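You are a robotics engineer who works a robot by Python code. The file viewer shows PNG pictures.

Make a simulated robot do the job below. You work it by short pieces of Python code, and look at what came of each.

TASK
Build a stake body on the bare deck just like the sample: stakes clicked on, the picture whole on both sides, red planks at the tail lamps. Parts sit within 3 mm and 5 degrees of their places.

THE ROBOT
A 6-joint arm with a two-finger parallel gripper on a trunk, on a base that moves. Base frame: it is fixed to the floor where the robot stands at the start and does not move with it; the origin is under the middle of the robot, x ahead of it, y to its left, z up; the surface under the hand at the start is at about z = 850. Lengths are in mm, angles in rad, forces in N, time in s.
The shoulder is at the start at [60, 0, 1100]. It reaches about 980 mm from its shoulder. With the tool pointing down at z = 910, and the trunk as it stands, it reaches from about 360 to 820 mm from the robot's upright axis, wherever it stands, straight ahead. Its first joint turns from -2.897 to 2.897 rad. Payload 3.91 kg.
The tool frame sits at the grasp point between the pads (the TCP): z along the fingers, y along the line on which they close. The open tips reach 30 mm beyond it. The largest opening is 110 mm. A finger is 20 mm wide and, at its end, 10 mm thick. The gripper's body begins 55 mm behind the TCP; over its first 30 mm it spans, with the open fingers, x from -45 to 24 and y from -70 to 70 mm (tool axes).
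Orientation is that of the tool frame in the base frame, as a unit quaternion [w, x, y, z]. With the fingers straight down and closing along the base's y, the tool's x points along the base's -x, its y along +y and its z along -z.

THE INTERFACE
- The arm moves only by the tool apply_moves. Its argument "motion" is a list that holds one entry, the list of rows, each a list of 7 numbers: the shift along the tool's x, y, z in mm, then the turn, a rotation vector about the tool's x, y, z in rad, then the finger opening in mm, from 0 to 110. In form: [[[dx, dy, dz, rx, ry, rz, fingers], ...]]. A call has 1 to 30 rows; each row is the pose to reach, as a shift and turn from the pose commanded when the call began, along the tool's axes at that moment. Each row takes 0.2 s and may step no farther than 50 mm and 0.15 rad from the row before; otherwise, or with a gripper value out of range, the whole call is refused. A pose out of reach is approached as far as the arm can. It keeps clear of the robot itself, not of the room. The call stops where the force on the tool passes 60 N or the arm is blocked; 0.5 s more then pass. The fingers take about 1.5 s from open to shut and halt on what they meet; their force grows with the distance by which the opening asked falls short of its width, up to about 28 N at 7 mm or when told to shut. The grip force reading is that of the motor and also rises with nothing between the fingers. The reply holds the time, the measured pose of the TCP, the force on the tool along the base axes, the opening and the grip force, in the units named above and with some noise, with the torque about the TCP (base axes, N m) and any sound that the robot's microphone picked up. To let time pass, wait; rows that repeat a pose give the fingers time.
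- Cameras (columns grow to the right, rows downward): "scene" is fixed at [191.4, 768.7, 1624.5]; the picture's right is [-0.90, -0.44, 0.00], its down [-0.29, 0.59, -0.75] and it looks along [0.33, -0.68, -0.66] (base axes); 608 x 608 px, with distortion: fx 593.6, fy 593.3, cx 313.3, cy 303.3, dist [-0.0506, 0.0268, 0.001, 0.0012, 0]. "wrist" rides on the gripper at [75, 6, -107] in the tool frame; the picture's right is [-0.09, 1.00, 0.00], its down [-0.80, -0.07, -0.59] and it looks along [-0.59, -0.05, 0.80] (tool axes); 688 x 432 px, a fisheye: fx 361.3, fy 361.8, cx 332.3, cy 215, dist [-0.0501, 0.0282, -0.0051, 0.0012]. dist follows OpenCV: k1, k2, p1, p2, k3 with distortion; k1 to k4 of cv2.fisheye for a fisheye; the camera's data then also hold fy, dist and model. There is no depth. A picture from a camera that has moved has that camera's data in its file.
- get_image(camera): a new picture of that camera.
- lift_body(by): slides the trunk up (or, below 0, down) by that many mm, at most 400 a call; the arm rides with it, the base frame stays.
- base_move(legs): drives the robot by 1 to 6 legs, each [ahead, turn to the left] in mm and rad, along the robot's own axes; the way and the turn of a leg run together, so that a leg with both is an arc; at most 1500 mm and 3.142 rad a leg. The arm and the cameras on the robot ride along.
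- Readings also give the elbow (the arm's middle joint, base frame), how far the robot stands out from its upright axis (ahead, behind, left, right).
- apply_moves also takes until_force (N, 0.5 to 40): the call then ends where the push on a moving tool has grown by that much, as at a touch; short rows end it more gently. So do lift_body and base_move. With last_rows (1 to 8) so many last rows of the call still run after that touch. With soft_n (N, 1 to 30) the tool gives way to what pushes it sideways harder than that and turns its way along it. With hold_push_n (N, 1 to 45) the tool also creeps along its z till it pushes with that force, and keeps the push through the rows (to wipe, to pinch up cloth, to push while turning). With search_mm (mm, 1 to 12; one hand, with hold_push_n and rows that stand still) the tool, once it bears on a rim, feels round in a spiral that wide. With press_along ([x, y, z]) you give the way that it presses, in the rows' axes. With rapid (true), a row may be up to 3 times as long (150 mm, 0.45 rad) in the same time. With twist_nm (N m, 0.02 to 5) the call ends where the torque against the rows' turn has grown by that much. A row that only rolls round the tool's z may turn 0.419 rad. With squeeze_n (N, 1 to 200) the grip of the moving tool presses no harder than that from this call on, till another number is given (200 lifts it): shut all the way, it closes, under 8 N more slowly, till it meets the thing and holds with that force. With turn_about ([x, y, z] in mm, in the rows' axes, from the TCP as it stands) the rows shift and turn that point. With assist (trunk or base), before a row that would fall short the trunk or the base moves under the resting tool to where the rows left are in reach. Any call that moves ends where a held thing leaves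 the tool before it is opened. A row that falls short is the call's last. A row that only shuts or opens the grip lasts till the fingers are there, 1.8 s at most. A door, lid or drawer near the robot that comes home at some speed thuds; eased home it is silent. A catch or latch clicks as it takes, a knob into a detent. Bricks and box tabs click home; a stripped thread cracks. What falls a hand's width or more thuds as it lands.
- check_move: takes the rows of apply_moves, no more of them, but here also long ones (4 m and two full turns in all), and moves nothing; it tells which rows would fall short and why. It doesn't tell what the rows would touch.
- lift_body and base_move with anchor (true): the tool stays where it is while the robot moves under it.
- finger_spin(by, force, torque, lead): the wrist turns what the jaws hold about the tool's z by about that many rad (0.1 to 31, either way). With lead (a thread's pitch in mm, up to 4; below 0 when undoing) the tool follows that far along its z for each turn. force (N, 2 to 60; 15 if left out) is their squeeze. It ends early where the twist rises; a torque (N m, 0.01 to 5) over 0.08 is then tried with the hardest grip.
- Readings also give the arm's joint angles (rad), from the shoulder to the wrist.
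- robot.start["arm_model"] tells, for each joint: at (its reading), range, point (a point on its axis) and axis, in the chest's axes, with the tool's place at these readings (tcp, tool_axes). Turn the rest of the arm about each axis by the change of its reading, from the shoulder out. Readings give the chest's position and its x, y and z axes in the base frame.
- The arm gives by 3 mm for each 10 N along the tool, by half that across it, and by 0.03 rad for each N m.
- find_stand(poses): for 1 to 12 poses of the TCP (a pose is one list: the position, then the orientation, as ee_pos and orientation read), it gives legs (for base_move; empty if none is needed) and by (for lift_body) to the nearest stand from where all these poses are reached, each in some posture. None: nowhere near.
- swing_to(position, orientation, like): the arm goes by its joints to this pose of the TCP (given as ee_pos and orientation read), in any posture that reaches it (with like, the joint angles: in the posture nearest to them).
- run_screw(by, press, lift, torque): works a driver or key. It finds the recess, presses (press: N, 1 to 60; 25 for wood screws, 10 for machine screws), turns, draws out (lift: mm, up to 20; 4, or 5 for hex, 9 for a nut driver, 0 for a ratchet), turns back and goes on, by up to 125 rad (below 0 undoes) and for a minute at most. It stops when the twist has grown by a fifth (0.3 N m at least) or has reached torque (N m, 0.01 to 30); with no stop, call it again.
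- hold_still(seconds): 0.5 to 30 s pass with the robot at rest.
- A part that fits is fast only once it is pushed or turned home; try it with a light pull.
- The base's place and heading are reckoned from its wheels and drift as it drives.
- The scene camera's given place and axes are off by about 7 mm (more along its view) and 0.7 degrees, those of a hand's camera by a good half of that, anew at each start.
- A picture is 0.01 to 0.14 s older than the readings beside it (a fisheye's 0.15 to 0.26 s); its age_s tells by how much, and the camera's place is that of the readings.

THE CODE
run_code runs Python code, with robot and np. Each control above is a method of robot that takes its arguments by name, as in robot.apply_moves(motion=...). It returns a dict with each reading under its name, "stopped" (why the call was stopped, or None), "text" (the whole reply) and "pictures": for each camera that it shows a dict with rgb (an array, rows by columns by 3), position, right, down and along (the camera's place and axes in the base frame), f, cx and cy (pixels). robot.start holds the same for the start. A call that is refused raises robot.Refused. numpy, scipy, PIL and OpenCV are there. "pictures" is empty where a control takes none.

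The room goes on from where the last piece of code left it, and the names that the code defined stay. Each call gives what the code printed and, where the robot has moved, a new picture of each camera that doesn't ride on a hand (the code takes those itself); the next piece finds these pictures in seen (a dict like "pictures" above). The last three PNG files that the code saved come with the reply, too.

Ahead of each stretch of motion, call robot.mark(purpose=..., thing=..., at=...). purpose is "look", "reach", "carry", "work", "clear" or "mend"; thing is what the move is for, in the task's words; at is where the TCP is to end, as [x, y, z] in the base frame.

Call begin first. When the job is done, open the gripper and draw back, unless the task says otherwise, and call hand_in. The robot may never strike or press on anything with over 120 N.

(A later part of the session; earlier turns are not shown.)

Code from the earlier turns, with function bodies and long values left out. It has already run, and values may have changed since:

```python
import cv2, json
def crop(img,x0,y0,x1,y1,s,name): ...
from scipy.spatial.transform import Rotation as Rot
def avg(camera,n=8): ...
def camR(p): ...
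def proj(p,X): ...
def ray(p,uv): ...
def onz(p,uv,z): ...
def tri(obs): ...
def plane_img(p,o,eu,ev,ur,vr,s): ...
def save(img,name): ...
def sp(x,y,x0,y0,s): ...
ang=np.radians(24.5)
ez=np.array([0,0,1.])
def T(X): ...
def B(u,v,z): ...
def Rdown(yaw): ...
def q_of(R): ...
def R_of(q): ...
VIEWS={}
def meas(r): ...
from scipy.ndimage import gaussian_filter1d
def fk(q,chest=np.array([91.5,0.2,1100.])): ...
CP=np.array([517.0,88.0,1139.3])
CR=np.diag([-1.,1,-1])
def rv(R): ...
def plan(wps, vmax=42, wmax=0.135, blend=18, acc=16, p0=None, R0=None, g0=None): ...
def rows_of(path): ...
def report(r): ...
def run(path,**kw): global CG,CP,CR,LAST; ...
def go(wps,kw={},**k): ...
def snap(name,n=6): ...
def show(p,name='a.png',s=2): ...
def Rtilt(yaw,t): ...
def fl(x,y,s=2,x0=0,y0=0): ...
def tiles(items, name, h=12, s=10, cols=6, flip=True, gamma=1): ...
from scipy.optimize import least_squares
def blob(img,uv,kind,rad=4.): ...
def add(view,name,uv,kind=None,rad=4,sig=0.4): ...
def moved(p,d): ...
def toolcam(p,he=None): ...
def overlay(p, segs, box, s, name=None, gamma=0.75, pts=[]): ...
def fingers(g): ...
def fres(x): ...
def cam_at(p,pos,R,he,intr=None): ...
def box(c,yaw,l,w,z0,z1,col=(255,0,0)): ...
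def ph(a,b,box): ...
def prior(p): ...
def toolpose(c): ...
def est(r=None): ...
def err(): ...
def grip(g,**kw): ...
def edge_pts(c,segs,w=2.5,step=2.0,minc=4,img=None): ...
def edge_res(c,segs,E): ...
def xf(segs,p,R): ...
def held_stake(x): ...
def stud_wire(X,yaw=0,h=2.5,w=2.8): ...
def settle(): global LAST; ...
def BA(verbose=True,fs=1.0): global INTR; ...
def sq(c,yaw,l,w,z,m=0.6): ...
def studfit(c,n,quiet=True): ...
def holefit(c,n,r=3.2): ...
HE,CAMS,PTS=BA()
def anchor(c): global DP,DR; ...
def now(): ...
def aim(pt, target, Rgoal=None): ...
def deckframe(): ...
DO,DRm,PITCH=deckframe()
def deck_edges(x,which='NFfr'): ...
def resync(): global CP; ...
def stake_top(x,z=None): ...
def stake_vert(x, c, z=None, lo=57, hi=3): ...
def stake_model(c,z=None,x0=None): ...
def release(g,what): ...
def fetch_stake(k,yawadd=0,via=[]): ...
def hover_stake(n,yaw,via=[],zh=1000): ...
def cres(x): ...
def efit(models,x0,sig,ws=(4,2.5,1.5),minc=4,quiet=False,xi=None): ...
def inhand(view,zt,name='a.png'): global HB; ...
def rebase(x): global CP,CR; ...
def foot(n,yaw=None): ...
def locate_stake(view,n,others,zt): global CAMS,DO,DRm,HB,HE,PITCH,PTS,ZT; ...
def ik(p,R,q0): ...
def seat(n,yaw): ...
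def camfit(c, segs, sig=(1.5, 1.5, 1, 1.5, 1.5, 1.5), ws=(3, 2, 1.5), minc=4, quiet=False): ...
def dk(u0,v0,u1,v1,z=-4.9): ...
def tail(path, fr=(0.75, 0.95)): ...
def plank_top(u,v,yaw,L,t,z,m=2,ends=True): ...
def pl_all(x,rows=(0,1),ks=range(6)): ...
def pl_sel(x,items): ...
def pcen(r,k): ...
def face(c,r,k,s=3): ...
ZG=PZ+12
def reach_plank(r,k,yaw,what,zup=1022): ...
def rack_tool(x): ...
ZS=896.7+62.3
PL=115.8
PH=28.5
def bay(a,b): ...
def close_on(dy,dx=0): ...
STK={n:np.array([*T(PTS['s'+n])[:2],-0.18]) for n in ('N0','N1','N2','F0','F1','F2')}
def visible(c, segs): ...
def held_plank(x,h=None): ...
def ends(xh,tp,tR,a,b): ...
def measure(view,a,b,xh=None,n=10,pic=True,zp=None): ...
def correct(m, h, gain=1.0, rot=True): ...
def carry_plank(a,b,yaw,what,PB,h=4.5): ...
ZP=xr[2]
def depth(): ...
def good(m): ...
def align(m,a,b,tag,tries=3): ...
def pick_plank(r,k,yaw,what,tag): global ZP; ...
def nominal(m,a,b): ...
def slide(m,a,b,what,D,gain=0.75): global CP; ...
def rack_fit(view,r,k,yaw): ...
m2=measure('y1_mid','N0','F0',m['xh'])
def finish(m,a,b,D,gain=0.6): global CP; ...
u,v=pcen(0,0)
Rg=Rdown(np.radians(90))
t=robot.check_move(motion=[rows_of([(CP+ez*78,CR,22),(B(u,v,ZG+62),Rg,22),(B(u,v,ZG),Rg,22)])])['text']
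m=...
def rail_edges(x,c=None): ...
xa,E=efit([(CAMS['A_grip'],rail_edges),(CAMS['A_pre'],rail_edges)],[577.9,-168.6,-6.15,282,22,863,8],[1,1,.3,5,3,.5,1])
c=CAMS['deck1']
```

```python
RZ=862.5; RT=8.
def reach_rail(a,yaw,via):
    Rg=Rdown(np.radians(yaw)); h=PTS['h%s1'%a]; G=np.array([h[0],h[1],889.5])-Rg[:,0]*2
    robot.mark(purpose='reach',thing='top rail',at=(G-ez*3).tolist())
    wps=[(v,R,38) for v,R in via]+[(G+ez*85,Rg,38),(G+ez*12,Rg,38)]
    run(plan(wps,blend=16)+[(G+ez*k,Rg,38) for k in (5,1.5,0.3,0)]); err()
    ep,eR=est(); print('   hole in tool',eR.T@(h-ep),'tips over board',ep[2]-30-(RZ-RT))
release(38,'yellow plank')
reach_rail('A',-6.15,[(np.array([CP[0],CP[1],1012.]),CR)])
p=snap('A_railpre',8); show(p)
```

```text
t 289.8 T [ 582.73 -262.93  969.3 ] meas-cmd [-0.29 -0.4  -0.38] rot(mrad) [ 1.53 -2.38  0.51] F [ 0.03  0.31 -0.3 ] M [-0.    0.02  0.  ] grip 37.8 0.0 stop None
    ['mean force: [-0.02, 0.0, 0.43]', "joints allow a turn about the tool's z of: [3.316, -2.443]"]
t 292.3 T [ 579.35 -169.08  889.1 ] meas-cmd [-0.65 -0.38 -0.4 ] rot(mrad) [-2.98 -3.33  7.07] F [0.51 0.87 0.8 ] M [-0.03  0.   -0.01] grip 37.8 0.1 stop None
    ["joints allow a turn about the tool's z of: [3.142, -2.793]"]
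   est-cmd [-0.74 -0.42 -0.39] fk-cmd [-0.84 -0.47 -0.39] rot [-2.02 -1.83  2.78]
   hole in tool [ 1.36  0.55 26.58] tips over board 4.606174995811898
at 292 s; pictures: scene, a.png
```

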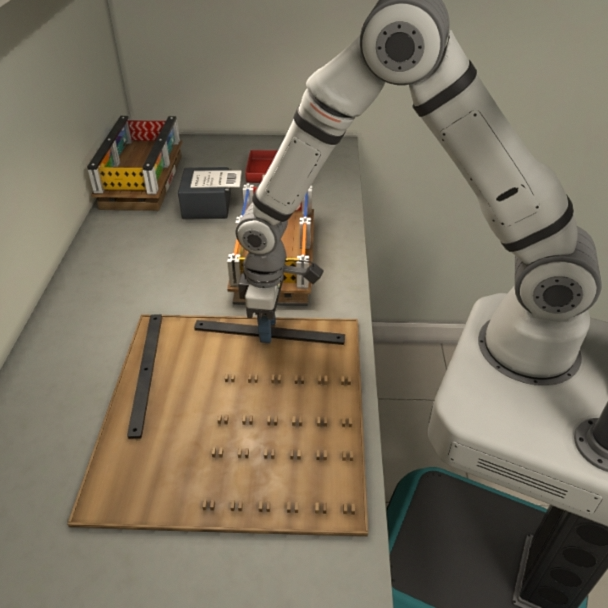

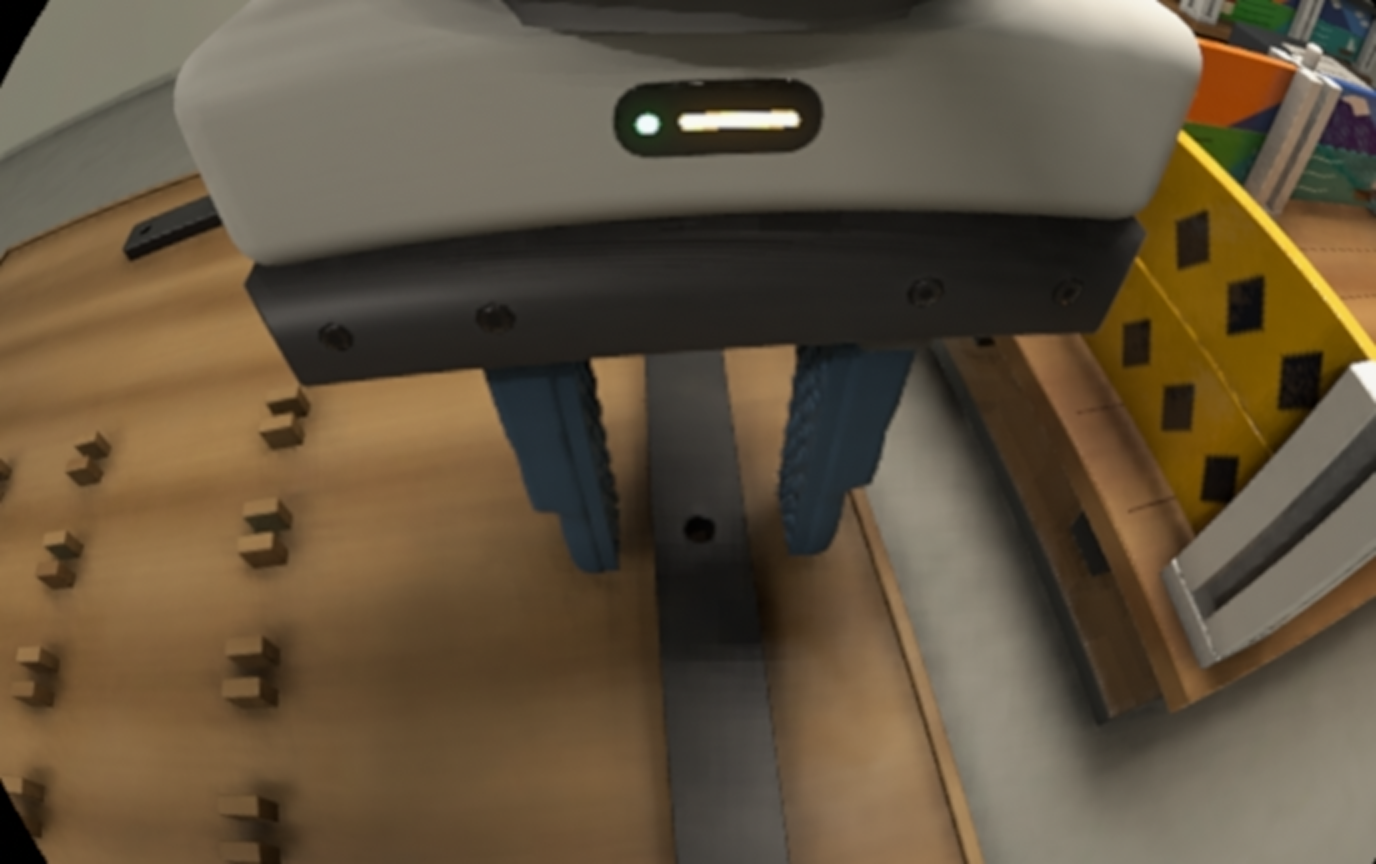

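```python
def grip_rail(a):
    ep,eR=est(); dz=ep[2]-30-(RZ-RT)-1.1; P=CP-ez*dz
    r=run([(CP-ez*dz*0.6,CR,38),(P,CR,38)],until_force=3)
    if r['stopped']: resync()
    grip(8); ep,eR=est(); loc=eR.T@(PTS['h%s1'%a]-ep); print('   hole in tool',loc,'tips over board',ep[2]-30-(RZ-RT))
    return loc,1000*rv(eR.T@Rdown(np.arctan2(-CR[1,0],-CR[0,0])-ang))
def held_rail(x):
    xh,y0,z,yw,pi,w,r=x; s=[]
    for sy in(1,-1):
        xs=np.r_[np.linspace(17,70,5)]; s+=[((xs[i]-xh,sy*w/2,0),(xs[i+1]-xh,sy*w/2,0)) for i in range(4)]
    a=np.arange(9)*np.pi/4; P=np.stack([r*np.cos(a),r*np.sin(a),0*a],1); s+=list(zip(P[:-1],P[1:]))
    return xf(s,np.array([xh,y0,z]),Rot.from_rotvec(np.array([0,pi,yw])/1000).as_matrix())
loc,w=grip_rail('A')
p=snap('A_railgrip',10)
xq,E=efit([(toolcam(p),held_rail)],[loc[0],0.15,loc[2],0,w[1],22.2,3.7],[2,.6,.3,4,1.5,.4,.3],ws=(3,2,1.2),minc=2)
overlay(toolcam(p),held_rail(xq),(290,170,430,432),4,'a.png',0.55,E[0])
```

```text
t 293.0 T [ 580.28 -170.16  886.8 ] meas-cmd [ 0.28 -1.46  0.81] rot(mrad) [-2.98 -3.33  7.07] F [-0.28  0.35 -0.4 ] M [ 0.03 -0.   -0.01] grip 37.8 0.2 stop None
    ["joints allow a turn about the tool's z of: [3.142, -2.793]"]
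t 293.7 T [ 580.32 -169.85  886.6 ] meas-cmd [ 0.32 -1.15  0.61] rot(mrad) [-2.99 -3.33 -2.8 ] F [-0.47 -0.55  0.5 ] M [ 0.   -0.04  0.01] grip 21.1 28.1 stop None
    ['mean force: [-0.19, -0.23, 0.09]', "joints allow a turn about the tool's z of: [3.142, -2.793]"]
   hole in tool [ 2.26  0.91 24.29] tips over board 2.3209030350349167
fit [ 2.06  0.14 24.32  3.4   3.47 21.84  3.72] sd [0.2  0.07 0.3  1.53 1.5  0.08 0.08] n 128 med res 0.23
at 294 s; pictures: scene, a.png
```

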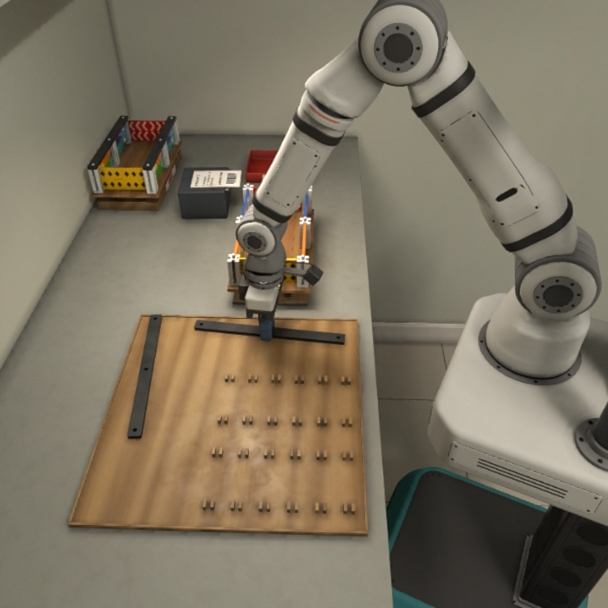

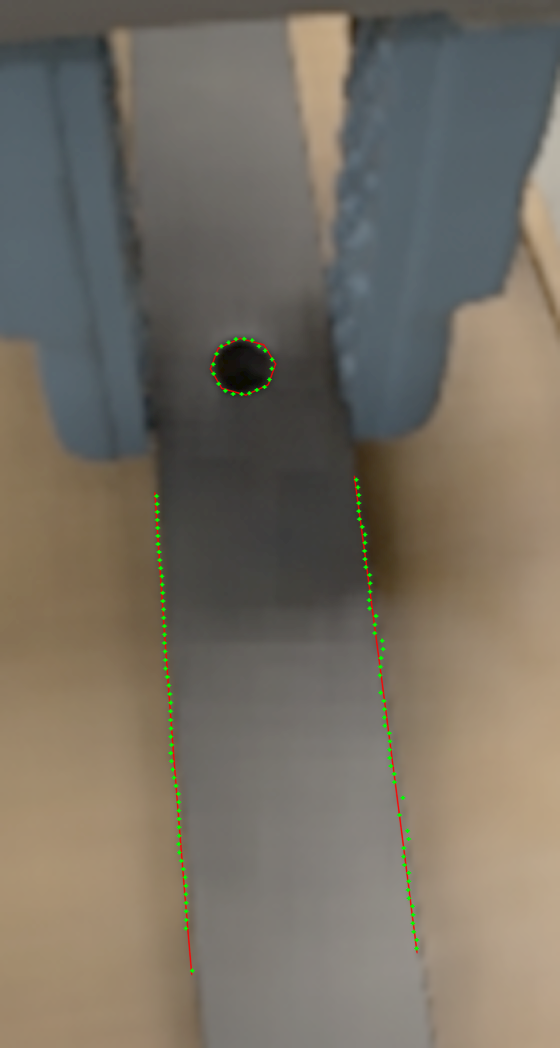

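```python
c=m['c']
def pin_wire(n,h,r=2.8,z0=None):
    a=np.arange(9)*np.pi/4; o=B(*STK[n][:2],ZS+h); P=o+np.stack([r*np.cos(a),r*np.sin(a),0*a],1); return list(zip(P[:-1],P[1:]))
overlay(c,pin_wire('N1',8)+pin_wire('N1',10)+pin_wire('N1',12),(575,320,640,385),12,'b.png',1.3)
def rail_holes(xq,tp,tR,side):
    Rk=Rot.from_rotvec(np.array([0,xq[4],xq[3]])/1000).as_matrix(); out=[]
    e=(B(*STK[side+'0'][:2],0)-B(*STK[side+'2'][:2],0)); e/=np.linalg.norm(e); sg=np.sign(e@tR[:,0]); e*=sg
    M=np.array([e,np.cross(-ez,e),ez])
    for i in range(3):
        P=tp+tR@(np.array(xq[:3])+Rk@np.array([(1-i)*sg*PITCH,0,RT])); out.append(M@(P-B(*STK[side+str(i)][:2],ZS)))
    out=np.array(out); print('   holes - stake tops (along, across, up)\n',out); return out,M,sg
def carry_rail(side,xq,via,h=15.5):
    Rp=Rdown(np.radians(-90.18)); H=B(*STK[side+'1'][:2],ZS+h)-Rp@np.array([xq[0],xq[1],xq[2]+RT])
    robot.mark(purpose='carry',thing='top rail onto the stakes',at=(H-ez*h).tolist())
    zc=H[2]-h+34
    wps=[(np.array([CP[0],CP[1],z]),CR,8) for z in via]+[(np.array([H[0],H[1],zc]),Rp,8)]
    path=plan(wps,blend=14,vmax=38,wmax=0.12,acc=14)
    run(path+[(H+ez*(zc-H[2])*k,Rp,8) for k in (0.6,0.25,0.06,0)]); settle()
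carry_rail('N',xq,[1026])
p=snap('A_railhov',12); show(p)
```

```text
t 298.8 T [ 516.45 -395.59 1008.2 ] meas-cmd [-0.54 -1.42  1.38] rot(mrad) [-4.45 -0.47 -1.39] F [-0.18  0.08 -1.3 ] M [-0.01  0.04 -0.01] grip 21.1 28.0 stop None
    ["joints allow a turn about the tool's z of: [2.094, -3.84]"]
t 299.3 T [ 516.49 -395.5  1007.8 ] meas-cmd [-0.5  -1.33  0.98] rot(mrad) [-4.45 -0.47 -1.39] F [-0.18  0.08 -0.8 ] M [0.   0.03 0.  ] grip 21.1 28.8 stop None
    ['mean force: [-0.16, 0.09, -0.81]']
   est-cmd [-0.8  -0.78  0.77] fk-cmd [-1.1  -0.24  0.55] rot [-4.13 -1.15 -1.58]
at 299 s; pictures: scene, b.png, a.png
```

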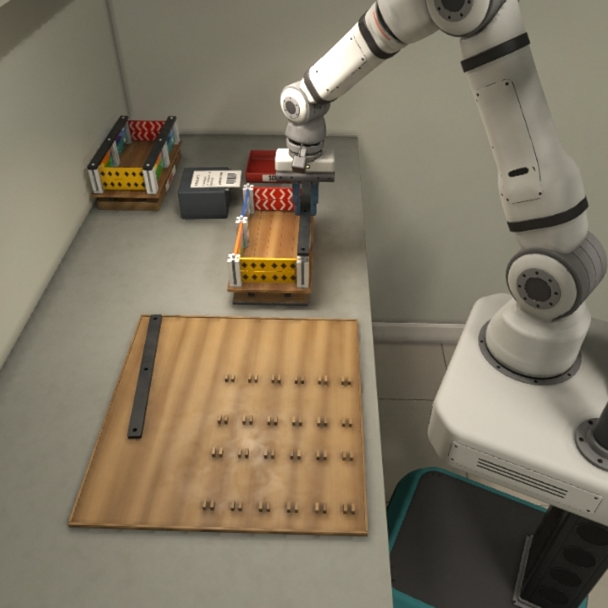

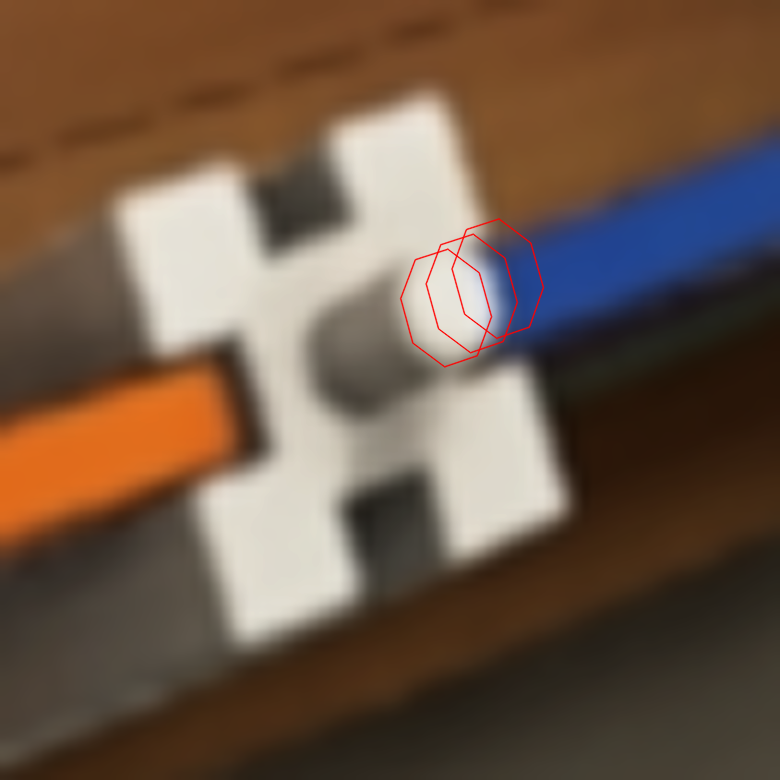

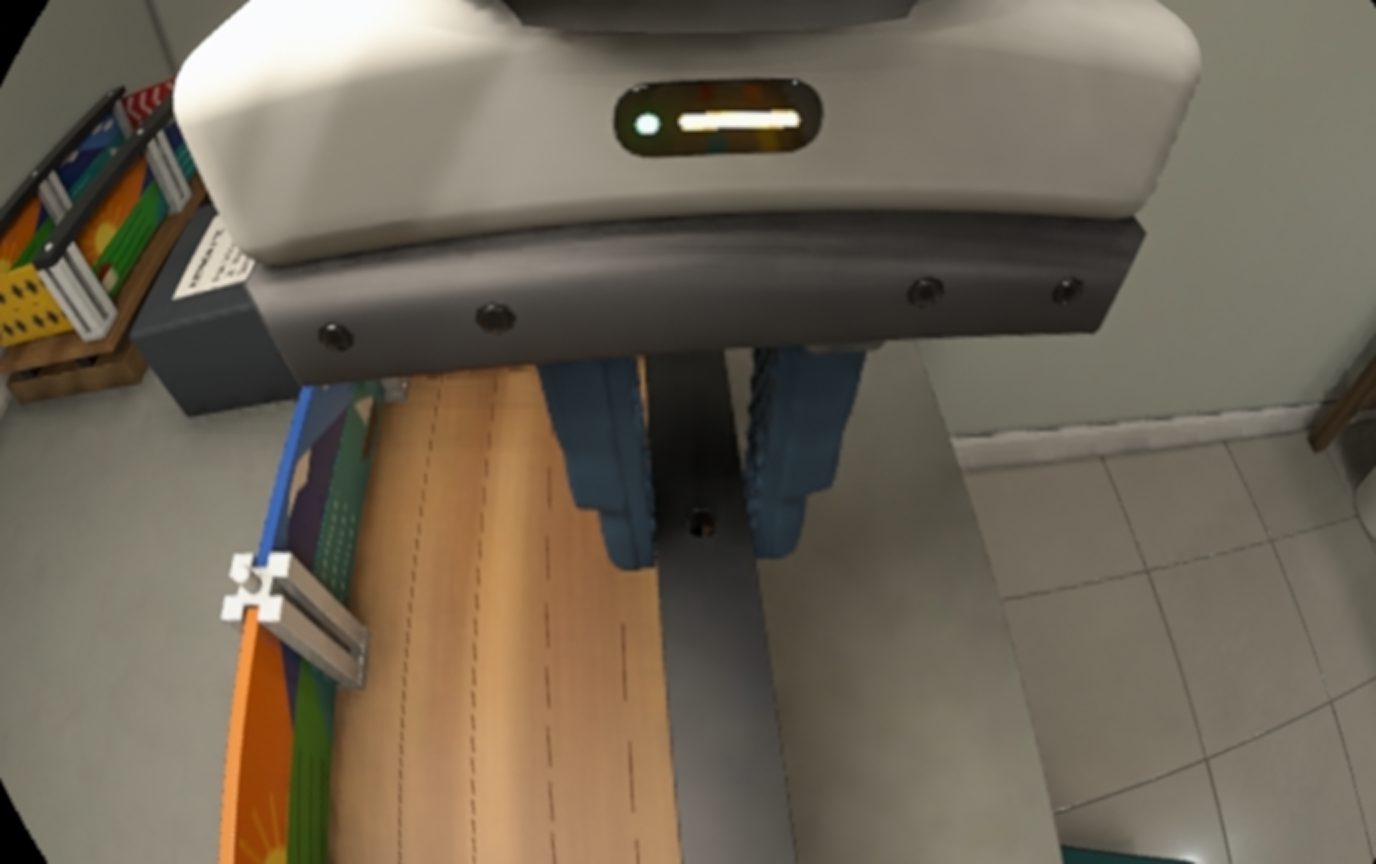

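```python
def ridge(c,u,v0,v1,w=3.0):
    # dark joint line of the deck: offset across, in deck mm
    us=np.arange(-w-2,w+2.01,0.1); vs=np.arange(v0,v1,0.4); U,V=np.meshgrid(us+u,vs)
    X=DO+np.stack([U,V,np.full_like(U,-4.9)],-1)@DRm.T; uv=proj(c,X).astype(np.float32)
    g=cv2.remap(c['rgb'].astype(np.float32).mean(2),uv[...,0],uv[...,1],cv2.INTER_CUBIC).mean(0)
    d=gaussian_filter1d(g,5,order=2,mode='nearest')[20:-20]; j=int(np.argmax(d))
    return us[20+j],d[j]*100
def fitted(view):
    p=VIEWS[view]; cw=cam_at(p,*prior(p),HE)
    segs=visible(cw,sum([stake_top(STK[k],ZS) for k in STK],[]))
    return camfit(cw,segs,sig=(1.5,1.5,1,1.5,1.5,2),ws=(4,2.5,1.5,1.2),quiet=True)[0]
LU=[-48.5,-16.2,16.2,48.5]
for view,vr in (('g1_hov',(-10,120)),('b2_hov',(-130,0)),('o1_hov',(-10,120)),('t1_hov',(-130,0)),('o2_hov',(0,130))):
    c=fitted(view)
    print(view,[[round(ridge(c,u,a,a+43)[0],1) for a in np.linspace(vr[0],vr[1]-43,3)] for u in LU])
```

```text
g1_hov [[np.float64(-0.6), np.float64(-2.7), np.float64(-3.0)], [np.float64(3.0), np.float64(3.0), np.float64(3.0)], [np.float64(-3.0), np.float64(-3.0), np.float64(-3.0)], [np.float64(-1.8), np.float64(-0.3), np.float64(-0.0)]]
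b2_hov [[np.float64(0.8), np.float64(-0.0), np.float64(-3.0)], [np.float64(2.9), np.float64(3.0), np.float64(3.0)], [np.float64(-3.0), np.float64(-3.0), np.float64(-3.0)], [np.float64(0.7), np.float64(0.6), np.float64(-3.0)]]
o1_hov [[np.float64(0.1), np.float64(-0.5), np.float64(-2.7)], [np.float64(3.0), np.float64(3.0), np.float64(3.0)], [np.float64(-3.0), np.float64(-3.0), np.float64(-3.0)], [np.float64(0.3), np.float64(-0.4), np.float64(-2.7)]]
t1_hov [[np.float64(0.9), np.float64(-3.0), np.float64(1.4)], [np.float64(3.0), np.float64(3.0), np.float64(3.0)], [np.float64(-3.0), np.float64(-3.0), np.float64(-3.0)], [np.float64(-2.9), np.float64(0.7), np.float64(-3.0)]]
o2_hov [[np.float64(2.1), np.float64(3.0), np.float64(-0.6)], [np.float64(3.0), np.float64(3.0), np.float64(3.0)], [np.float64(-3.0), np.float64(-3.0), np.float64(-3.0)], [np.float64(-1.9), np.float64(0.1), np.float64(0.4)]]
at 299 s; pictures: none, as the robot has not moved
```

```python
FC={v:fitted(v) for v in ('g1_hov','b2_hov','o1_hov','t1_hov','o2_hov')}
save(np.hstack([plane_img(FC[v],DO-ez*4.9,DRm[:,0],-DRm[:,1],(-85,85),vr,3) for v,vr in (('g1_hov',(-140,10)),('o1_hov',(-140,10)),('t1_hov',(0,150)))]),'a.png')
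LU=[-37,-12,12,37]
for view,vr in (('g1_hov',(10,130)),('b2_hov',(-120,0)),('o1_hov',(10,130)),('t1_hov',(-130,0)),('o2_hov',(0,130))):
    c=FC[view]
    print(view,[np.array([u+ridge(c,u,a,a+43,5)[0] for a in np.linspace(vr[0],vr[1]-43,3)]).round(1).tolist() for u in LU])
```

```text
g1_hov [[-39.2, -39.1, -39.1], [-13.1, -13.2, -13.2], [12.7, 12.8, 12.8], [38.7, 38.7, 38.7]]
b2_hov [[-39.1, -39.1, -39.2], [-13.2, -13.2, -13.1], [12.8, 12.8, 12.8], [38.7, 38.7, 38.7]]
o1_hov [[-38.9, -38.9, -38.9], [-12.9, -12.9, -12.9], [13.0, 13.0, 13.0], [39.0, 39.0, 39.0]]
t1_hov [[-39.0, -39.0, -38.9], [-13.0, -13.1, -13.0], [12.9, 13.0, 13.0], [38.9, 38.9, 38.9]]
o2_hov [[-39.1, -39.1, -39.0], [-13.1, -13.1, -13.1], [12.8, 12.8, 12.9], [38.8, 38.8, 38.8]]
at 299 s; pictures: a.png
```

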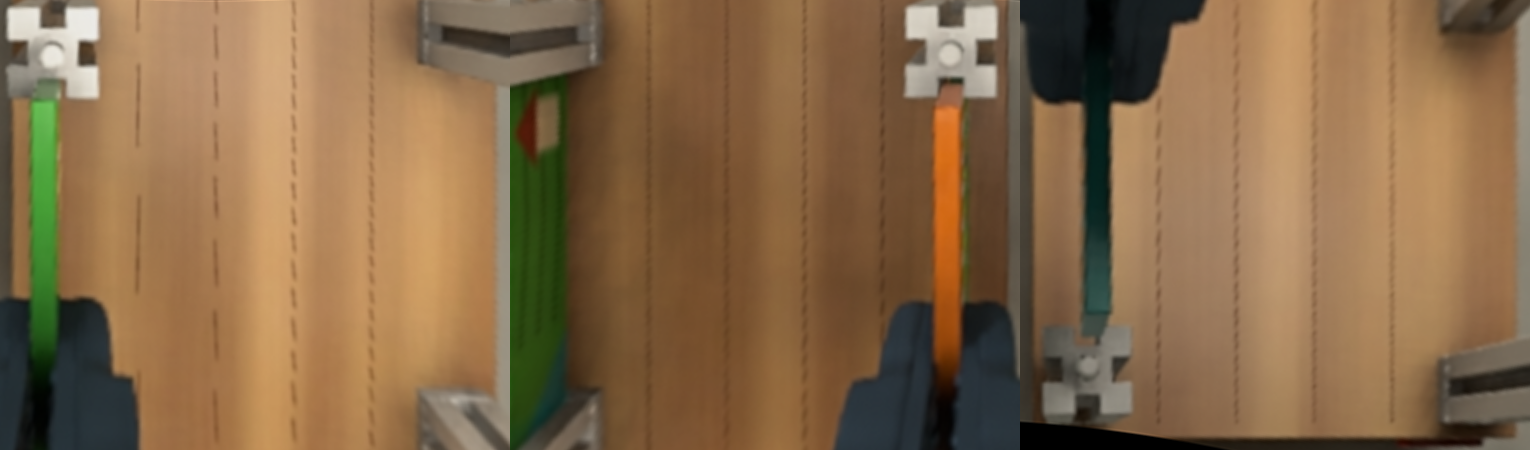

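```python
LU=[-39.05,-13.08,12.87,38.82]
def camfit2(view,segs,lines,sig=(1.2,1.2,0.8,1.2,1.2,2)):
    p=VIEWS[view]; c0=cam_at(p,*prior(p),HE); tp,tR=toolpose(c0); x=np.zeros(6); sig=np.array(sig,float)
    mk=lambda x:cam_at(p,tp+x[:3],Rot.from_rotvec(x[3:]/1000).as_matrix()@tR,HE)
    for w in (3.5,2,1.3,1.2):
        c=mk(x); E=edge_pts(c,segs,w); RO=[]
        for u,v0,v1 in lines:
            d,s=ridge(c,u,v0,v1,min(w,2.5)); X=DO+DRm@np.array([u+d,(v0+v1)/2,-4.9]); RO.append((u,proj(c,X)))
        def fun(y):
            cc=mk(y); r=edge_res(cc,segs,E); k=max(w/3,.4)
            q=np.array([(DRm.T@(onz(cc,uv,DO[2]-4.9)[0]-DO))[0]-u for u,uv in RO]); kq=max(w/6,.2)
            return np.r_[np.sign(r)*k*np.sqrt(np.log1p((r/k)**2))/0.6,np.sign(q)*kq*np.sqrt(np.log1p((q/kq)**2))/0.08,y/sig]
        s=least_squares(fun,x); x=s.x
    c=mk(x); print('cam',x,'sd',np.sqrt(np.diag(np.linalg.inv(s.jac.T@s.jac))),'lines',np.array([(DRm.T@(onz(c,uv,DO[2]-4.9)[0]-DO))[0]-u for u,uv in RO]))
    return c,[e[2] for e in E]+[uv for u,uv in RO]
def rail_measure(view,side,segs,lines,xq):
    c,E=camfit2(view,segs,lines); tp,tR=toolpose(c)
    x2,E2=efit([(toolcam(VIEWS[view]),held_rail)],[xq[0],xq[1],xq[2],xq[3],xq[4],21.9,3.7],[1,.4,.1,4,1,.4,.3],ws=(2,1.5,1.2),minc=2)
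    out,M,sg=rail_holes(x2,tp,tR,side)
    overlay(c,segs+xf(held_rail(x2),tp,tR),(90,170,640,432),2.5,'a.png',0.8,E+E2[0])
    return dict(x=x2,out=out,M=M,sg=sg,c=c)
linesN=[(u,a,a+40) for u in LU[1:] for a in (-100,-55,-10,30)]+[(LU[0],-10,30),(LU[0],30,70)]
mr=rail_measure('A_railhov','N',stake_top(STK['F1'],ZS),linesN,xq)
```

```text
cam [-0.65  0.54 -1.36 -0.03  0.32  0.06] sd [0.15 0.15 0.17 1.13 1.08 0.56] lines [-0.1   0.11  0.02 -0.08 -0.    0.01  0.01 -0.08 -0.01  0.    0.01  0.02  0.02  0.03]
fit [ 2.5  -0.14 24.32  5.7   3.37 21.99  3.6 ] sd [0.14 0.07 0.1  1.68 1.   0.07 0.11] n 127 med res 0.36
   holes - stake tops (along, across, up)
 [[-0.12  0.04 14.73]
 [-0.08 -0.86 14.91]
 [-0.1  -1.85 15.08]]
at 299 s; pictures: a.png
```

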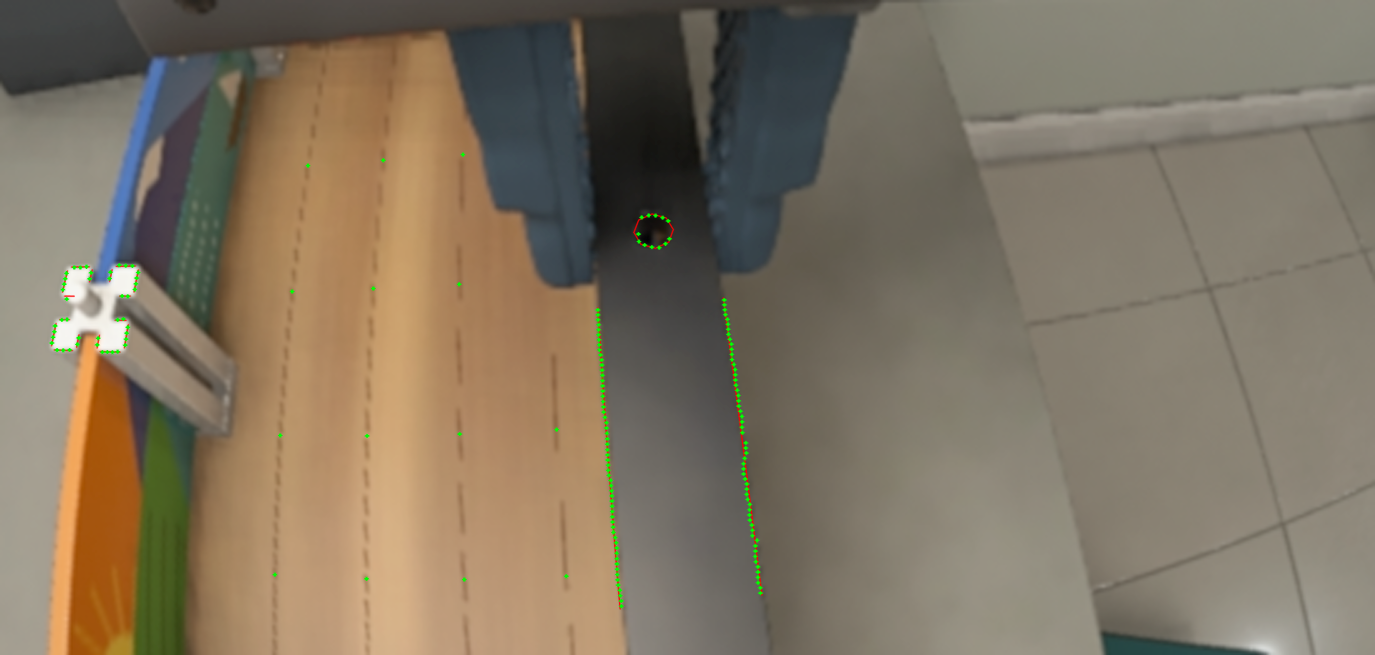

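```python
def held_rail(x):
    xh,y0,z,yw,pi,w,r=x; s=[]
    for sy in(1,-1):
        xs=np.linspace(17,70,5); s+=[((xs[i]-xh,sy*w/2,0),(xs[i+1]-xh,sy*w/2,0)) for i in range(4)]
        xs=np.linspace(-56,-32 if sy>0 else -20,3); s+=[((xs[i]-xh,sy*w/2,0),(xs[i+1]-xh,sy*w/2,0)) for i in range(2)]
    a=np.arange(9)*np.pi/4; P=np.stack([r*np.cos(a),r*np.sin(a),0*a],1); s+=list(zip(P[:-1],P[1:]))
    return xf(s,np.array([xh,y0,z]),Rot.from_rotvec(np.array([0,pi,yw])/1000).as_matrix())
ims=[]
for v in ('A_railgrip','A_railhov'):
    c=toolcam(VIEWS[v]); x2,E2=efit([(c,held_rail)],[2.2,0.1,24.3,1,3.4,21.9,3.7],[1,.4,.1,5,3,.4,.3],ws=(2,1.5,1.2),minc=2)
    ims.append(overlay(c,held_rail(x2),(310,170,410,432),5,None,0.55,E2[0]))
    ims.append(plane_img(c,[0,0,24.3],[0,-1,0],[1,0,0],(-16,16),(-60,71),10)[:1310])
save(np.hstack([(255*(i/255.)**(0.6 if k%2 else 1)).astype(np.uint8) for k,i in enumerate(ims)]),'a.png')
```

```text
fit [ 2.08  0.17 24.3   2.73  2.87 21.85  3.72] sd [0.12 0.03 0.1  0.78 2.88 0.06 0.08] n 162 med res 0.22
fit [ 2.45  0.13 24.3   1.75  3.27 21.74  3.58] sd [0.14 0.03 0.1  0.74 2.87 0.06 0.11] n 159 med res 0.24
at 299 s; pictures: a.png
```

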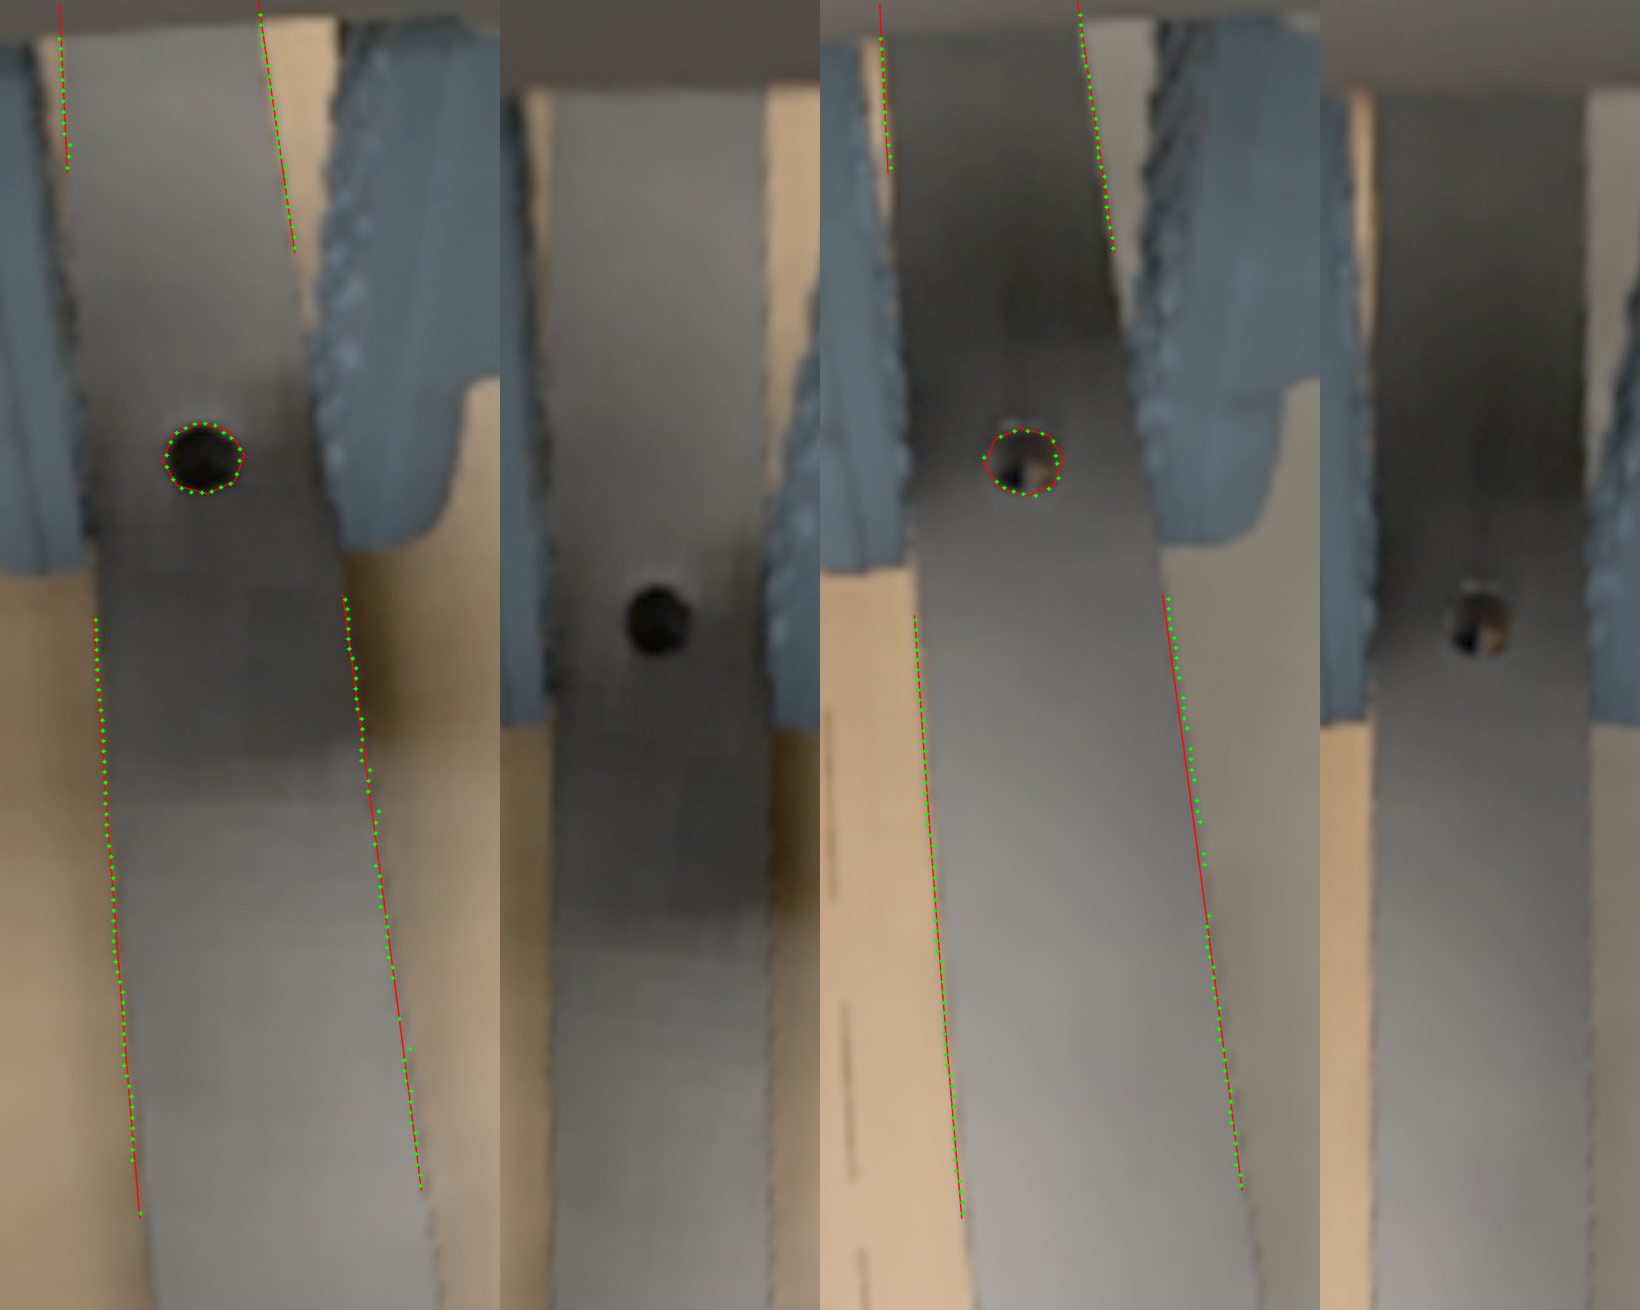

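```python
XQ=np.array([2.15,0.15,24.3,2.1,3.3,21.8,3.7])
def rail_state(view,side,segs,lines):
    c,E=camfit2(view,segs,lines); tp,tR=toolpose(c)
    out,M,sg=rail_holes(XQ,tp,tR,side)
    overlay(c,segs+xf(held_rail(XQ),tp,tR),(90,170,640,432),2.5,'a.png',0.8,E)
    return dict(out=out,M=M,sg=sg,c=c)
def rail_correct(mr,h,gain=0.7):
    o=mr['out']; M=mr['M']; d=o.mean(0); n,f=(o[0],o[2]) if mr['sg']>0 else (o[2],o[0])
    P=CP-M.T@np.array([d[0]*gain,d[1]*gain,d[2]-h])
    w=(ez*(n[1]-f[1])-M[1]*(n[2]-f[2]))/(2*PITCH)*gain
    return P-np.cross(w,CR@np.array([0,0,XQ[2]+RT])),Rot.from_rotvec(w).as_matrix()@CR
mr=rail_state('A_railhov','N',stake_top(STK['F1'],ZS),linesN)
P,R=rail_correct(mr,10.2)
run([(CP+(P-CP)*k,R,8) for k in (0.55,0.9,1,1)]); err()
snap('A_raillow',10)
mr=rail_state('A_raillow','N',stake_top(STK['F1'],ZS),linesN)
```

```text
cam [-0.65  0.54 -1.36 -0.03  0.32  0.06] sd [0.15 0.15 0.17 1.13 1.08 0.56] lines [-0.1   0.11  0.02 -0.08 -0.    0.01  0.01 -0.08 -0.01  0.    0.01  0.02  0.02  0.03]
   holes - stake tops (along, across, up)
 [[-0.47 -0.14 14.74]
 [-0.44 -0.57 14.93]
 [-0.45 -1.09 15.11]]
t 300.2 T [ 516.44 -393.93 1001.3 ] meas-cmd [-0.97 -0.05 -0.79] rot(mrad) [ 4.53 -1.2  -3.95] F [-1.42 -0.45 -0.3 ] M [-0.01  0.02  0.01] grip 21.1 28.1 stop None
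    ["joints allow a turn about the tool's z of: [2.094, -3.84]"]
   est-cmd [-1.39 -0.71 -0.48] fk-cmd [-1.81 -1.38 -0.18] rot [ 4.05 -0.22 -4.59]
cam [ 0.14  0.19 -0.29  0.3  -0.05  0.64] sd [0.15 0.14 0.17 1.13 1.08 0.55] lines [-0.08  0.01  0.01  0.01  0.01  0.01  0.01  0.01  0.01  0.01  0.01 -0.1   0.02  0.01]
   holes - stake tops (along, across, up)
 [[-0.29  0.03 11.33]
 [-0.26 -0.35 10.26]
 [-0.27 -0.82  9.19]]
at 300 s; pictures: scene, a.png
```

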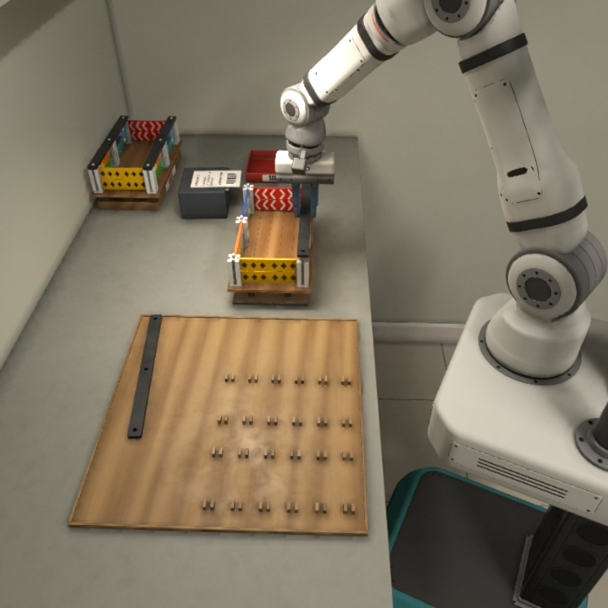

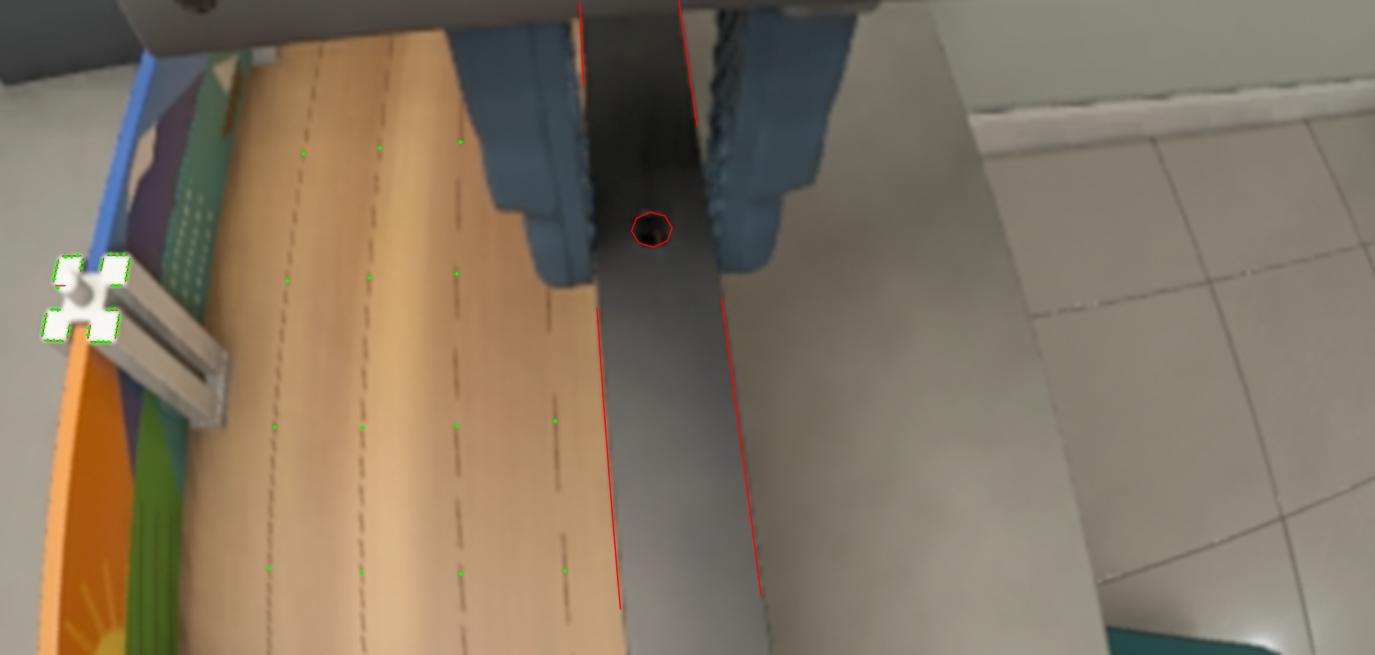

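```python
def rail_down(mr,gain=0.7,f=3.5):
    h=mr['out'][:,2].mean(); P,R=rail_correct(mr,h,gain)
    robot.mark(purpose='work',thing='set the top rail on its pins',at=(P-ez*h).tolist())
    ds=list(np.arange(0.5,h+6.5,1.3))
    r=run([(P-ez*d,R,8) for d in ds],until_force=f)
    if r['stopped']: resync()
    z=est()[0][2]-XQ[2]-RT-ZS; print('   rail underside over stake tops',z); return z
z=rail_down(mr)
snap('A_railin',10)
mr=rail_state('A_railin','N',stake_top(STK['F1'],ZS),linesN)
overlay(VIEWS['A_railin'],[],(320,225,385,300),10,'b.png',0.5)
```

```text
t 303.0 T [ 517.   -394.63  991.2 ] meas-cmd [-0.68 -1.12  5.21] rot(mrad) [-0.78  1.18 -1.79] F [-0.43  0.75  0.6 ] M [ 0.08  0.02 -0.1 ] grip 21.1 28.3 stop stopped in row 11: the force on the tool changed by as much as was asked; the commanded pose now lies on the row's line, as far along as the tool got
    ["joints allow a turn about the tool's z of: [2.094, -3.84]", "stopped in row 11: the force on the tool changed by as much as was asked; the commanded pose now lies on the row's line, as far along as the tool got"]
   rail underside over stake tops 0.4361522407234588
cam [-0.43  0.11 -1.11  0.17  0.06 -0.91] sd [0.13 0.13 0.16 1.12 1.07 0.56] lines [-0.03 -0.02  0.    0.02  0.06  0.08 -0.   -0.09 -0.04 -0.03 -0.01  0.01  0.    0.02]
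   holes - stake tops (along, across, up)
 [[ 0.    0.44 -0.62]
 [ 0.04  0.4  -0.61]
 [ 0.02  0.28 -0.6 ]]
at 303 s; pictures: scene, a.png, b.png
```

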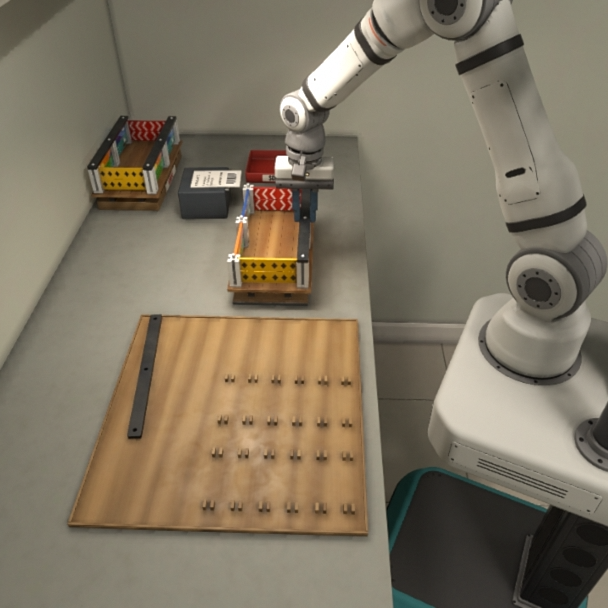

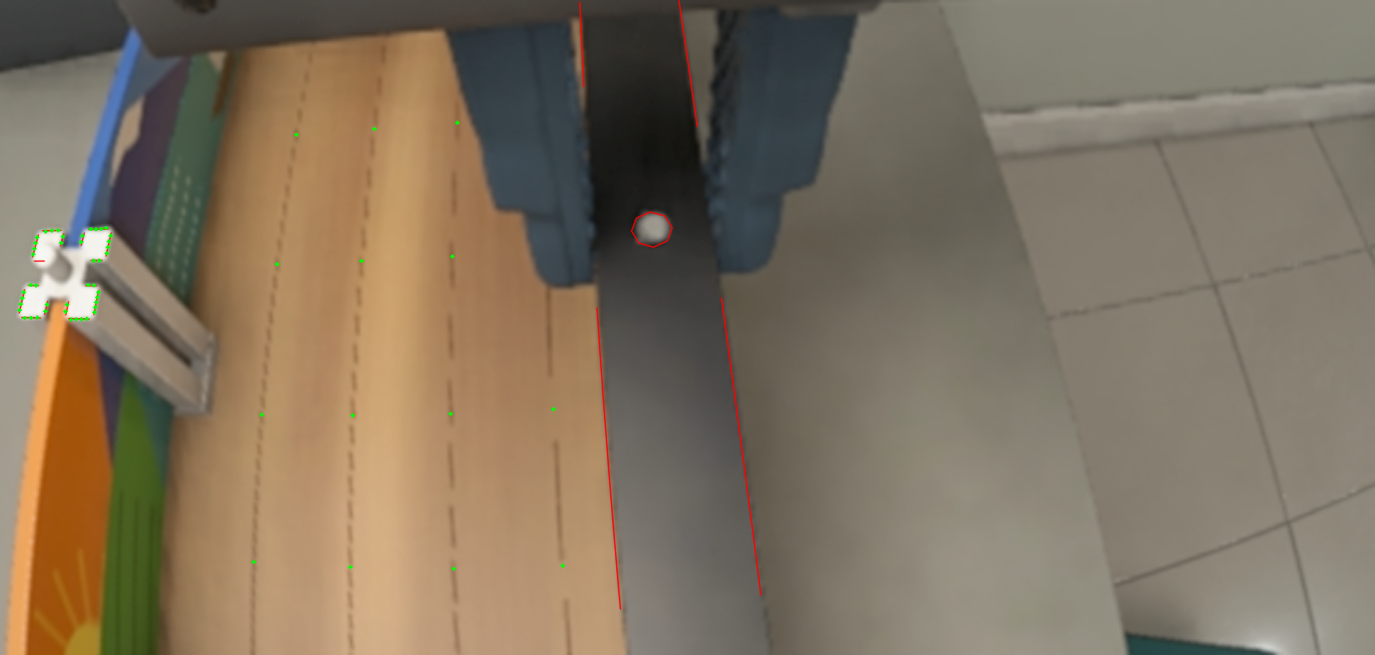

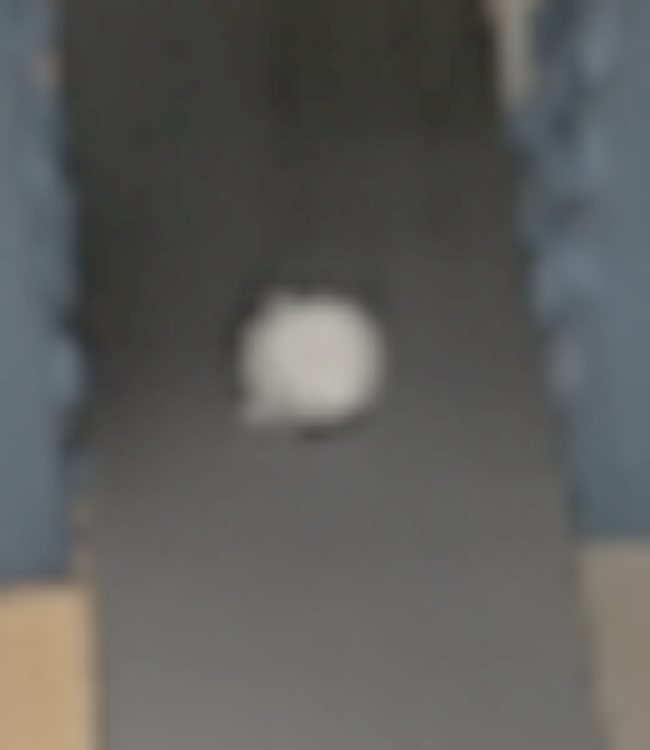

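```python
s_=avg('scene',12)
save(np.hstack([cv2.resize(s_['rgb'][240:295,280:325],None,fx=14,fy=14,interpolation=cv2.INTER_CUBIC),cv2.resize(s_['rgb'][150:205,128:173],None,fx=14,fy=14,interpolation=cv2.INTER_CUBIC)]),'a.png')
r=run([(CP-ez*d,CR,8) for d in (1.2,2.4,3.6,4.4,5.2,6.0)],until_force=12)
if r['stopped']: resync()
print(est()[0][2]-XQ[2]-RT-ZS)
```

```text
t 304.3 T [ 517.04 -394.54  991.2 ] meas-cmd [-0.64 -1.03  5.46] rot(mrad) [-0.78  1.17 -4.55] F [-0.23 -2.2  10.8 ] M [ 0.1   0.14 -0.1 ] grip 21.1 28.0 stop None
    ["joints allow a turn about the tool's z of: [2.094, -3.84]"]
0.4699449572192407
at 304 s; pictures: scene, a.png
```

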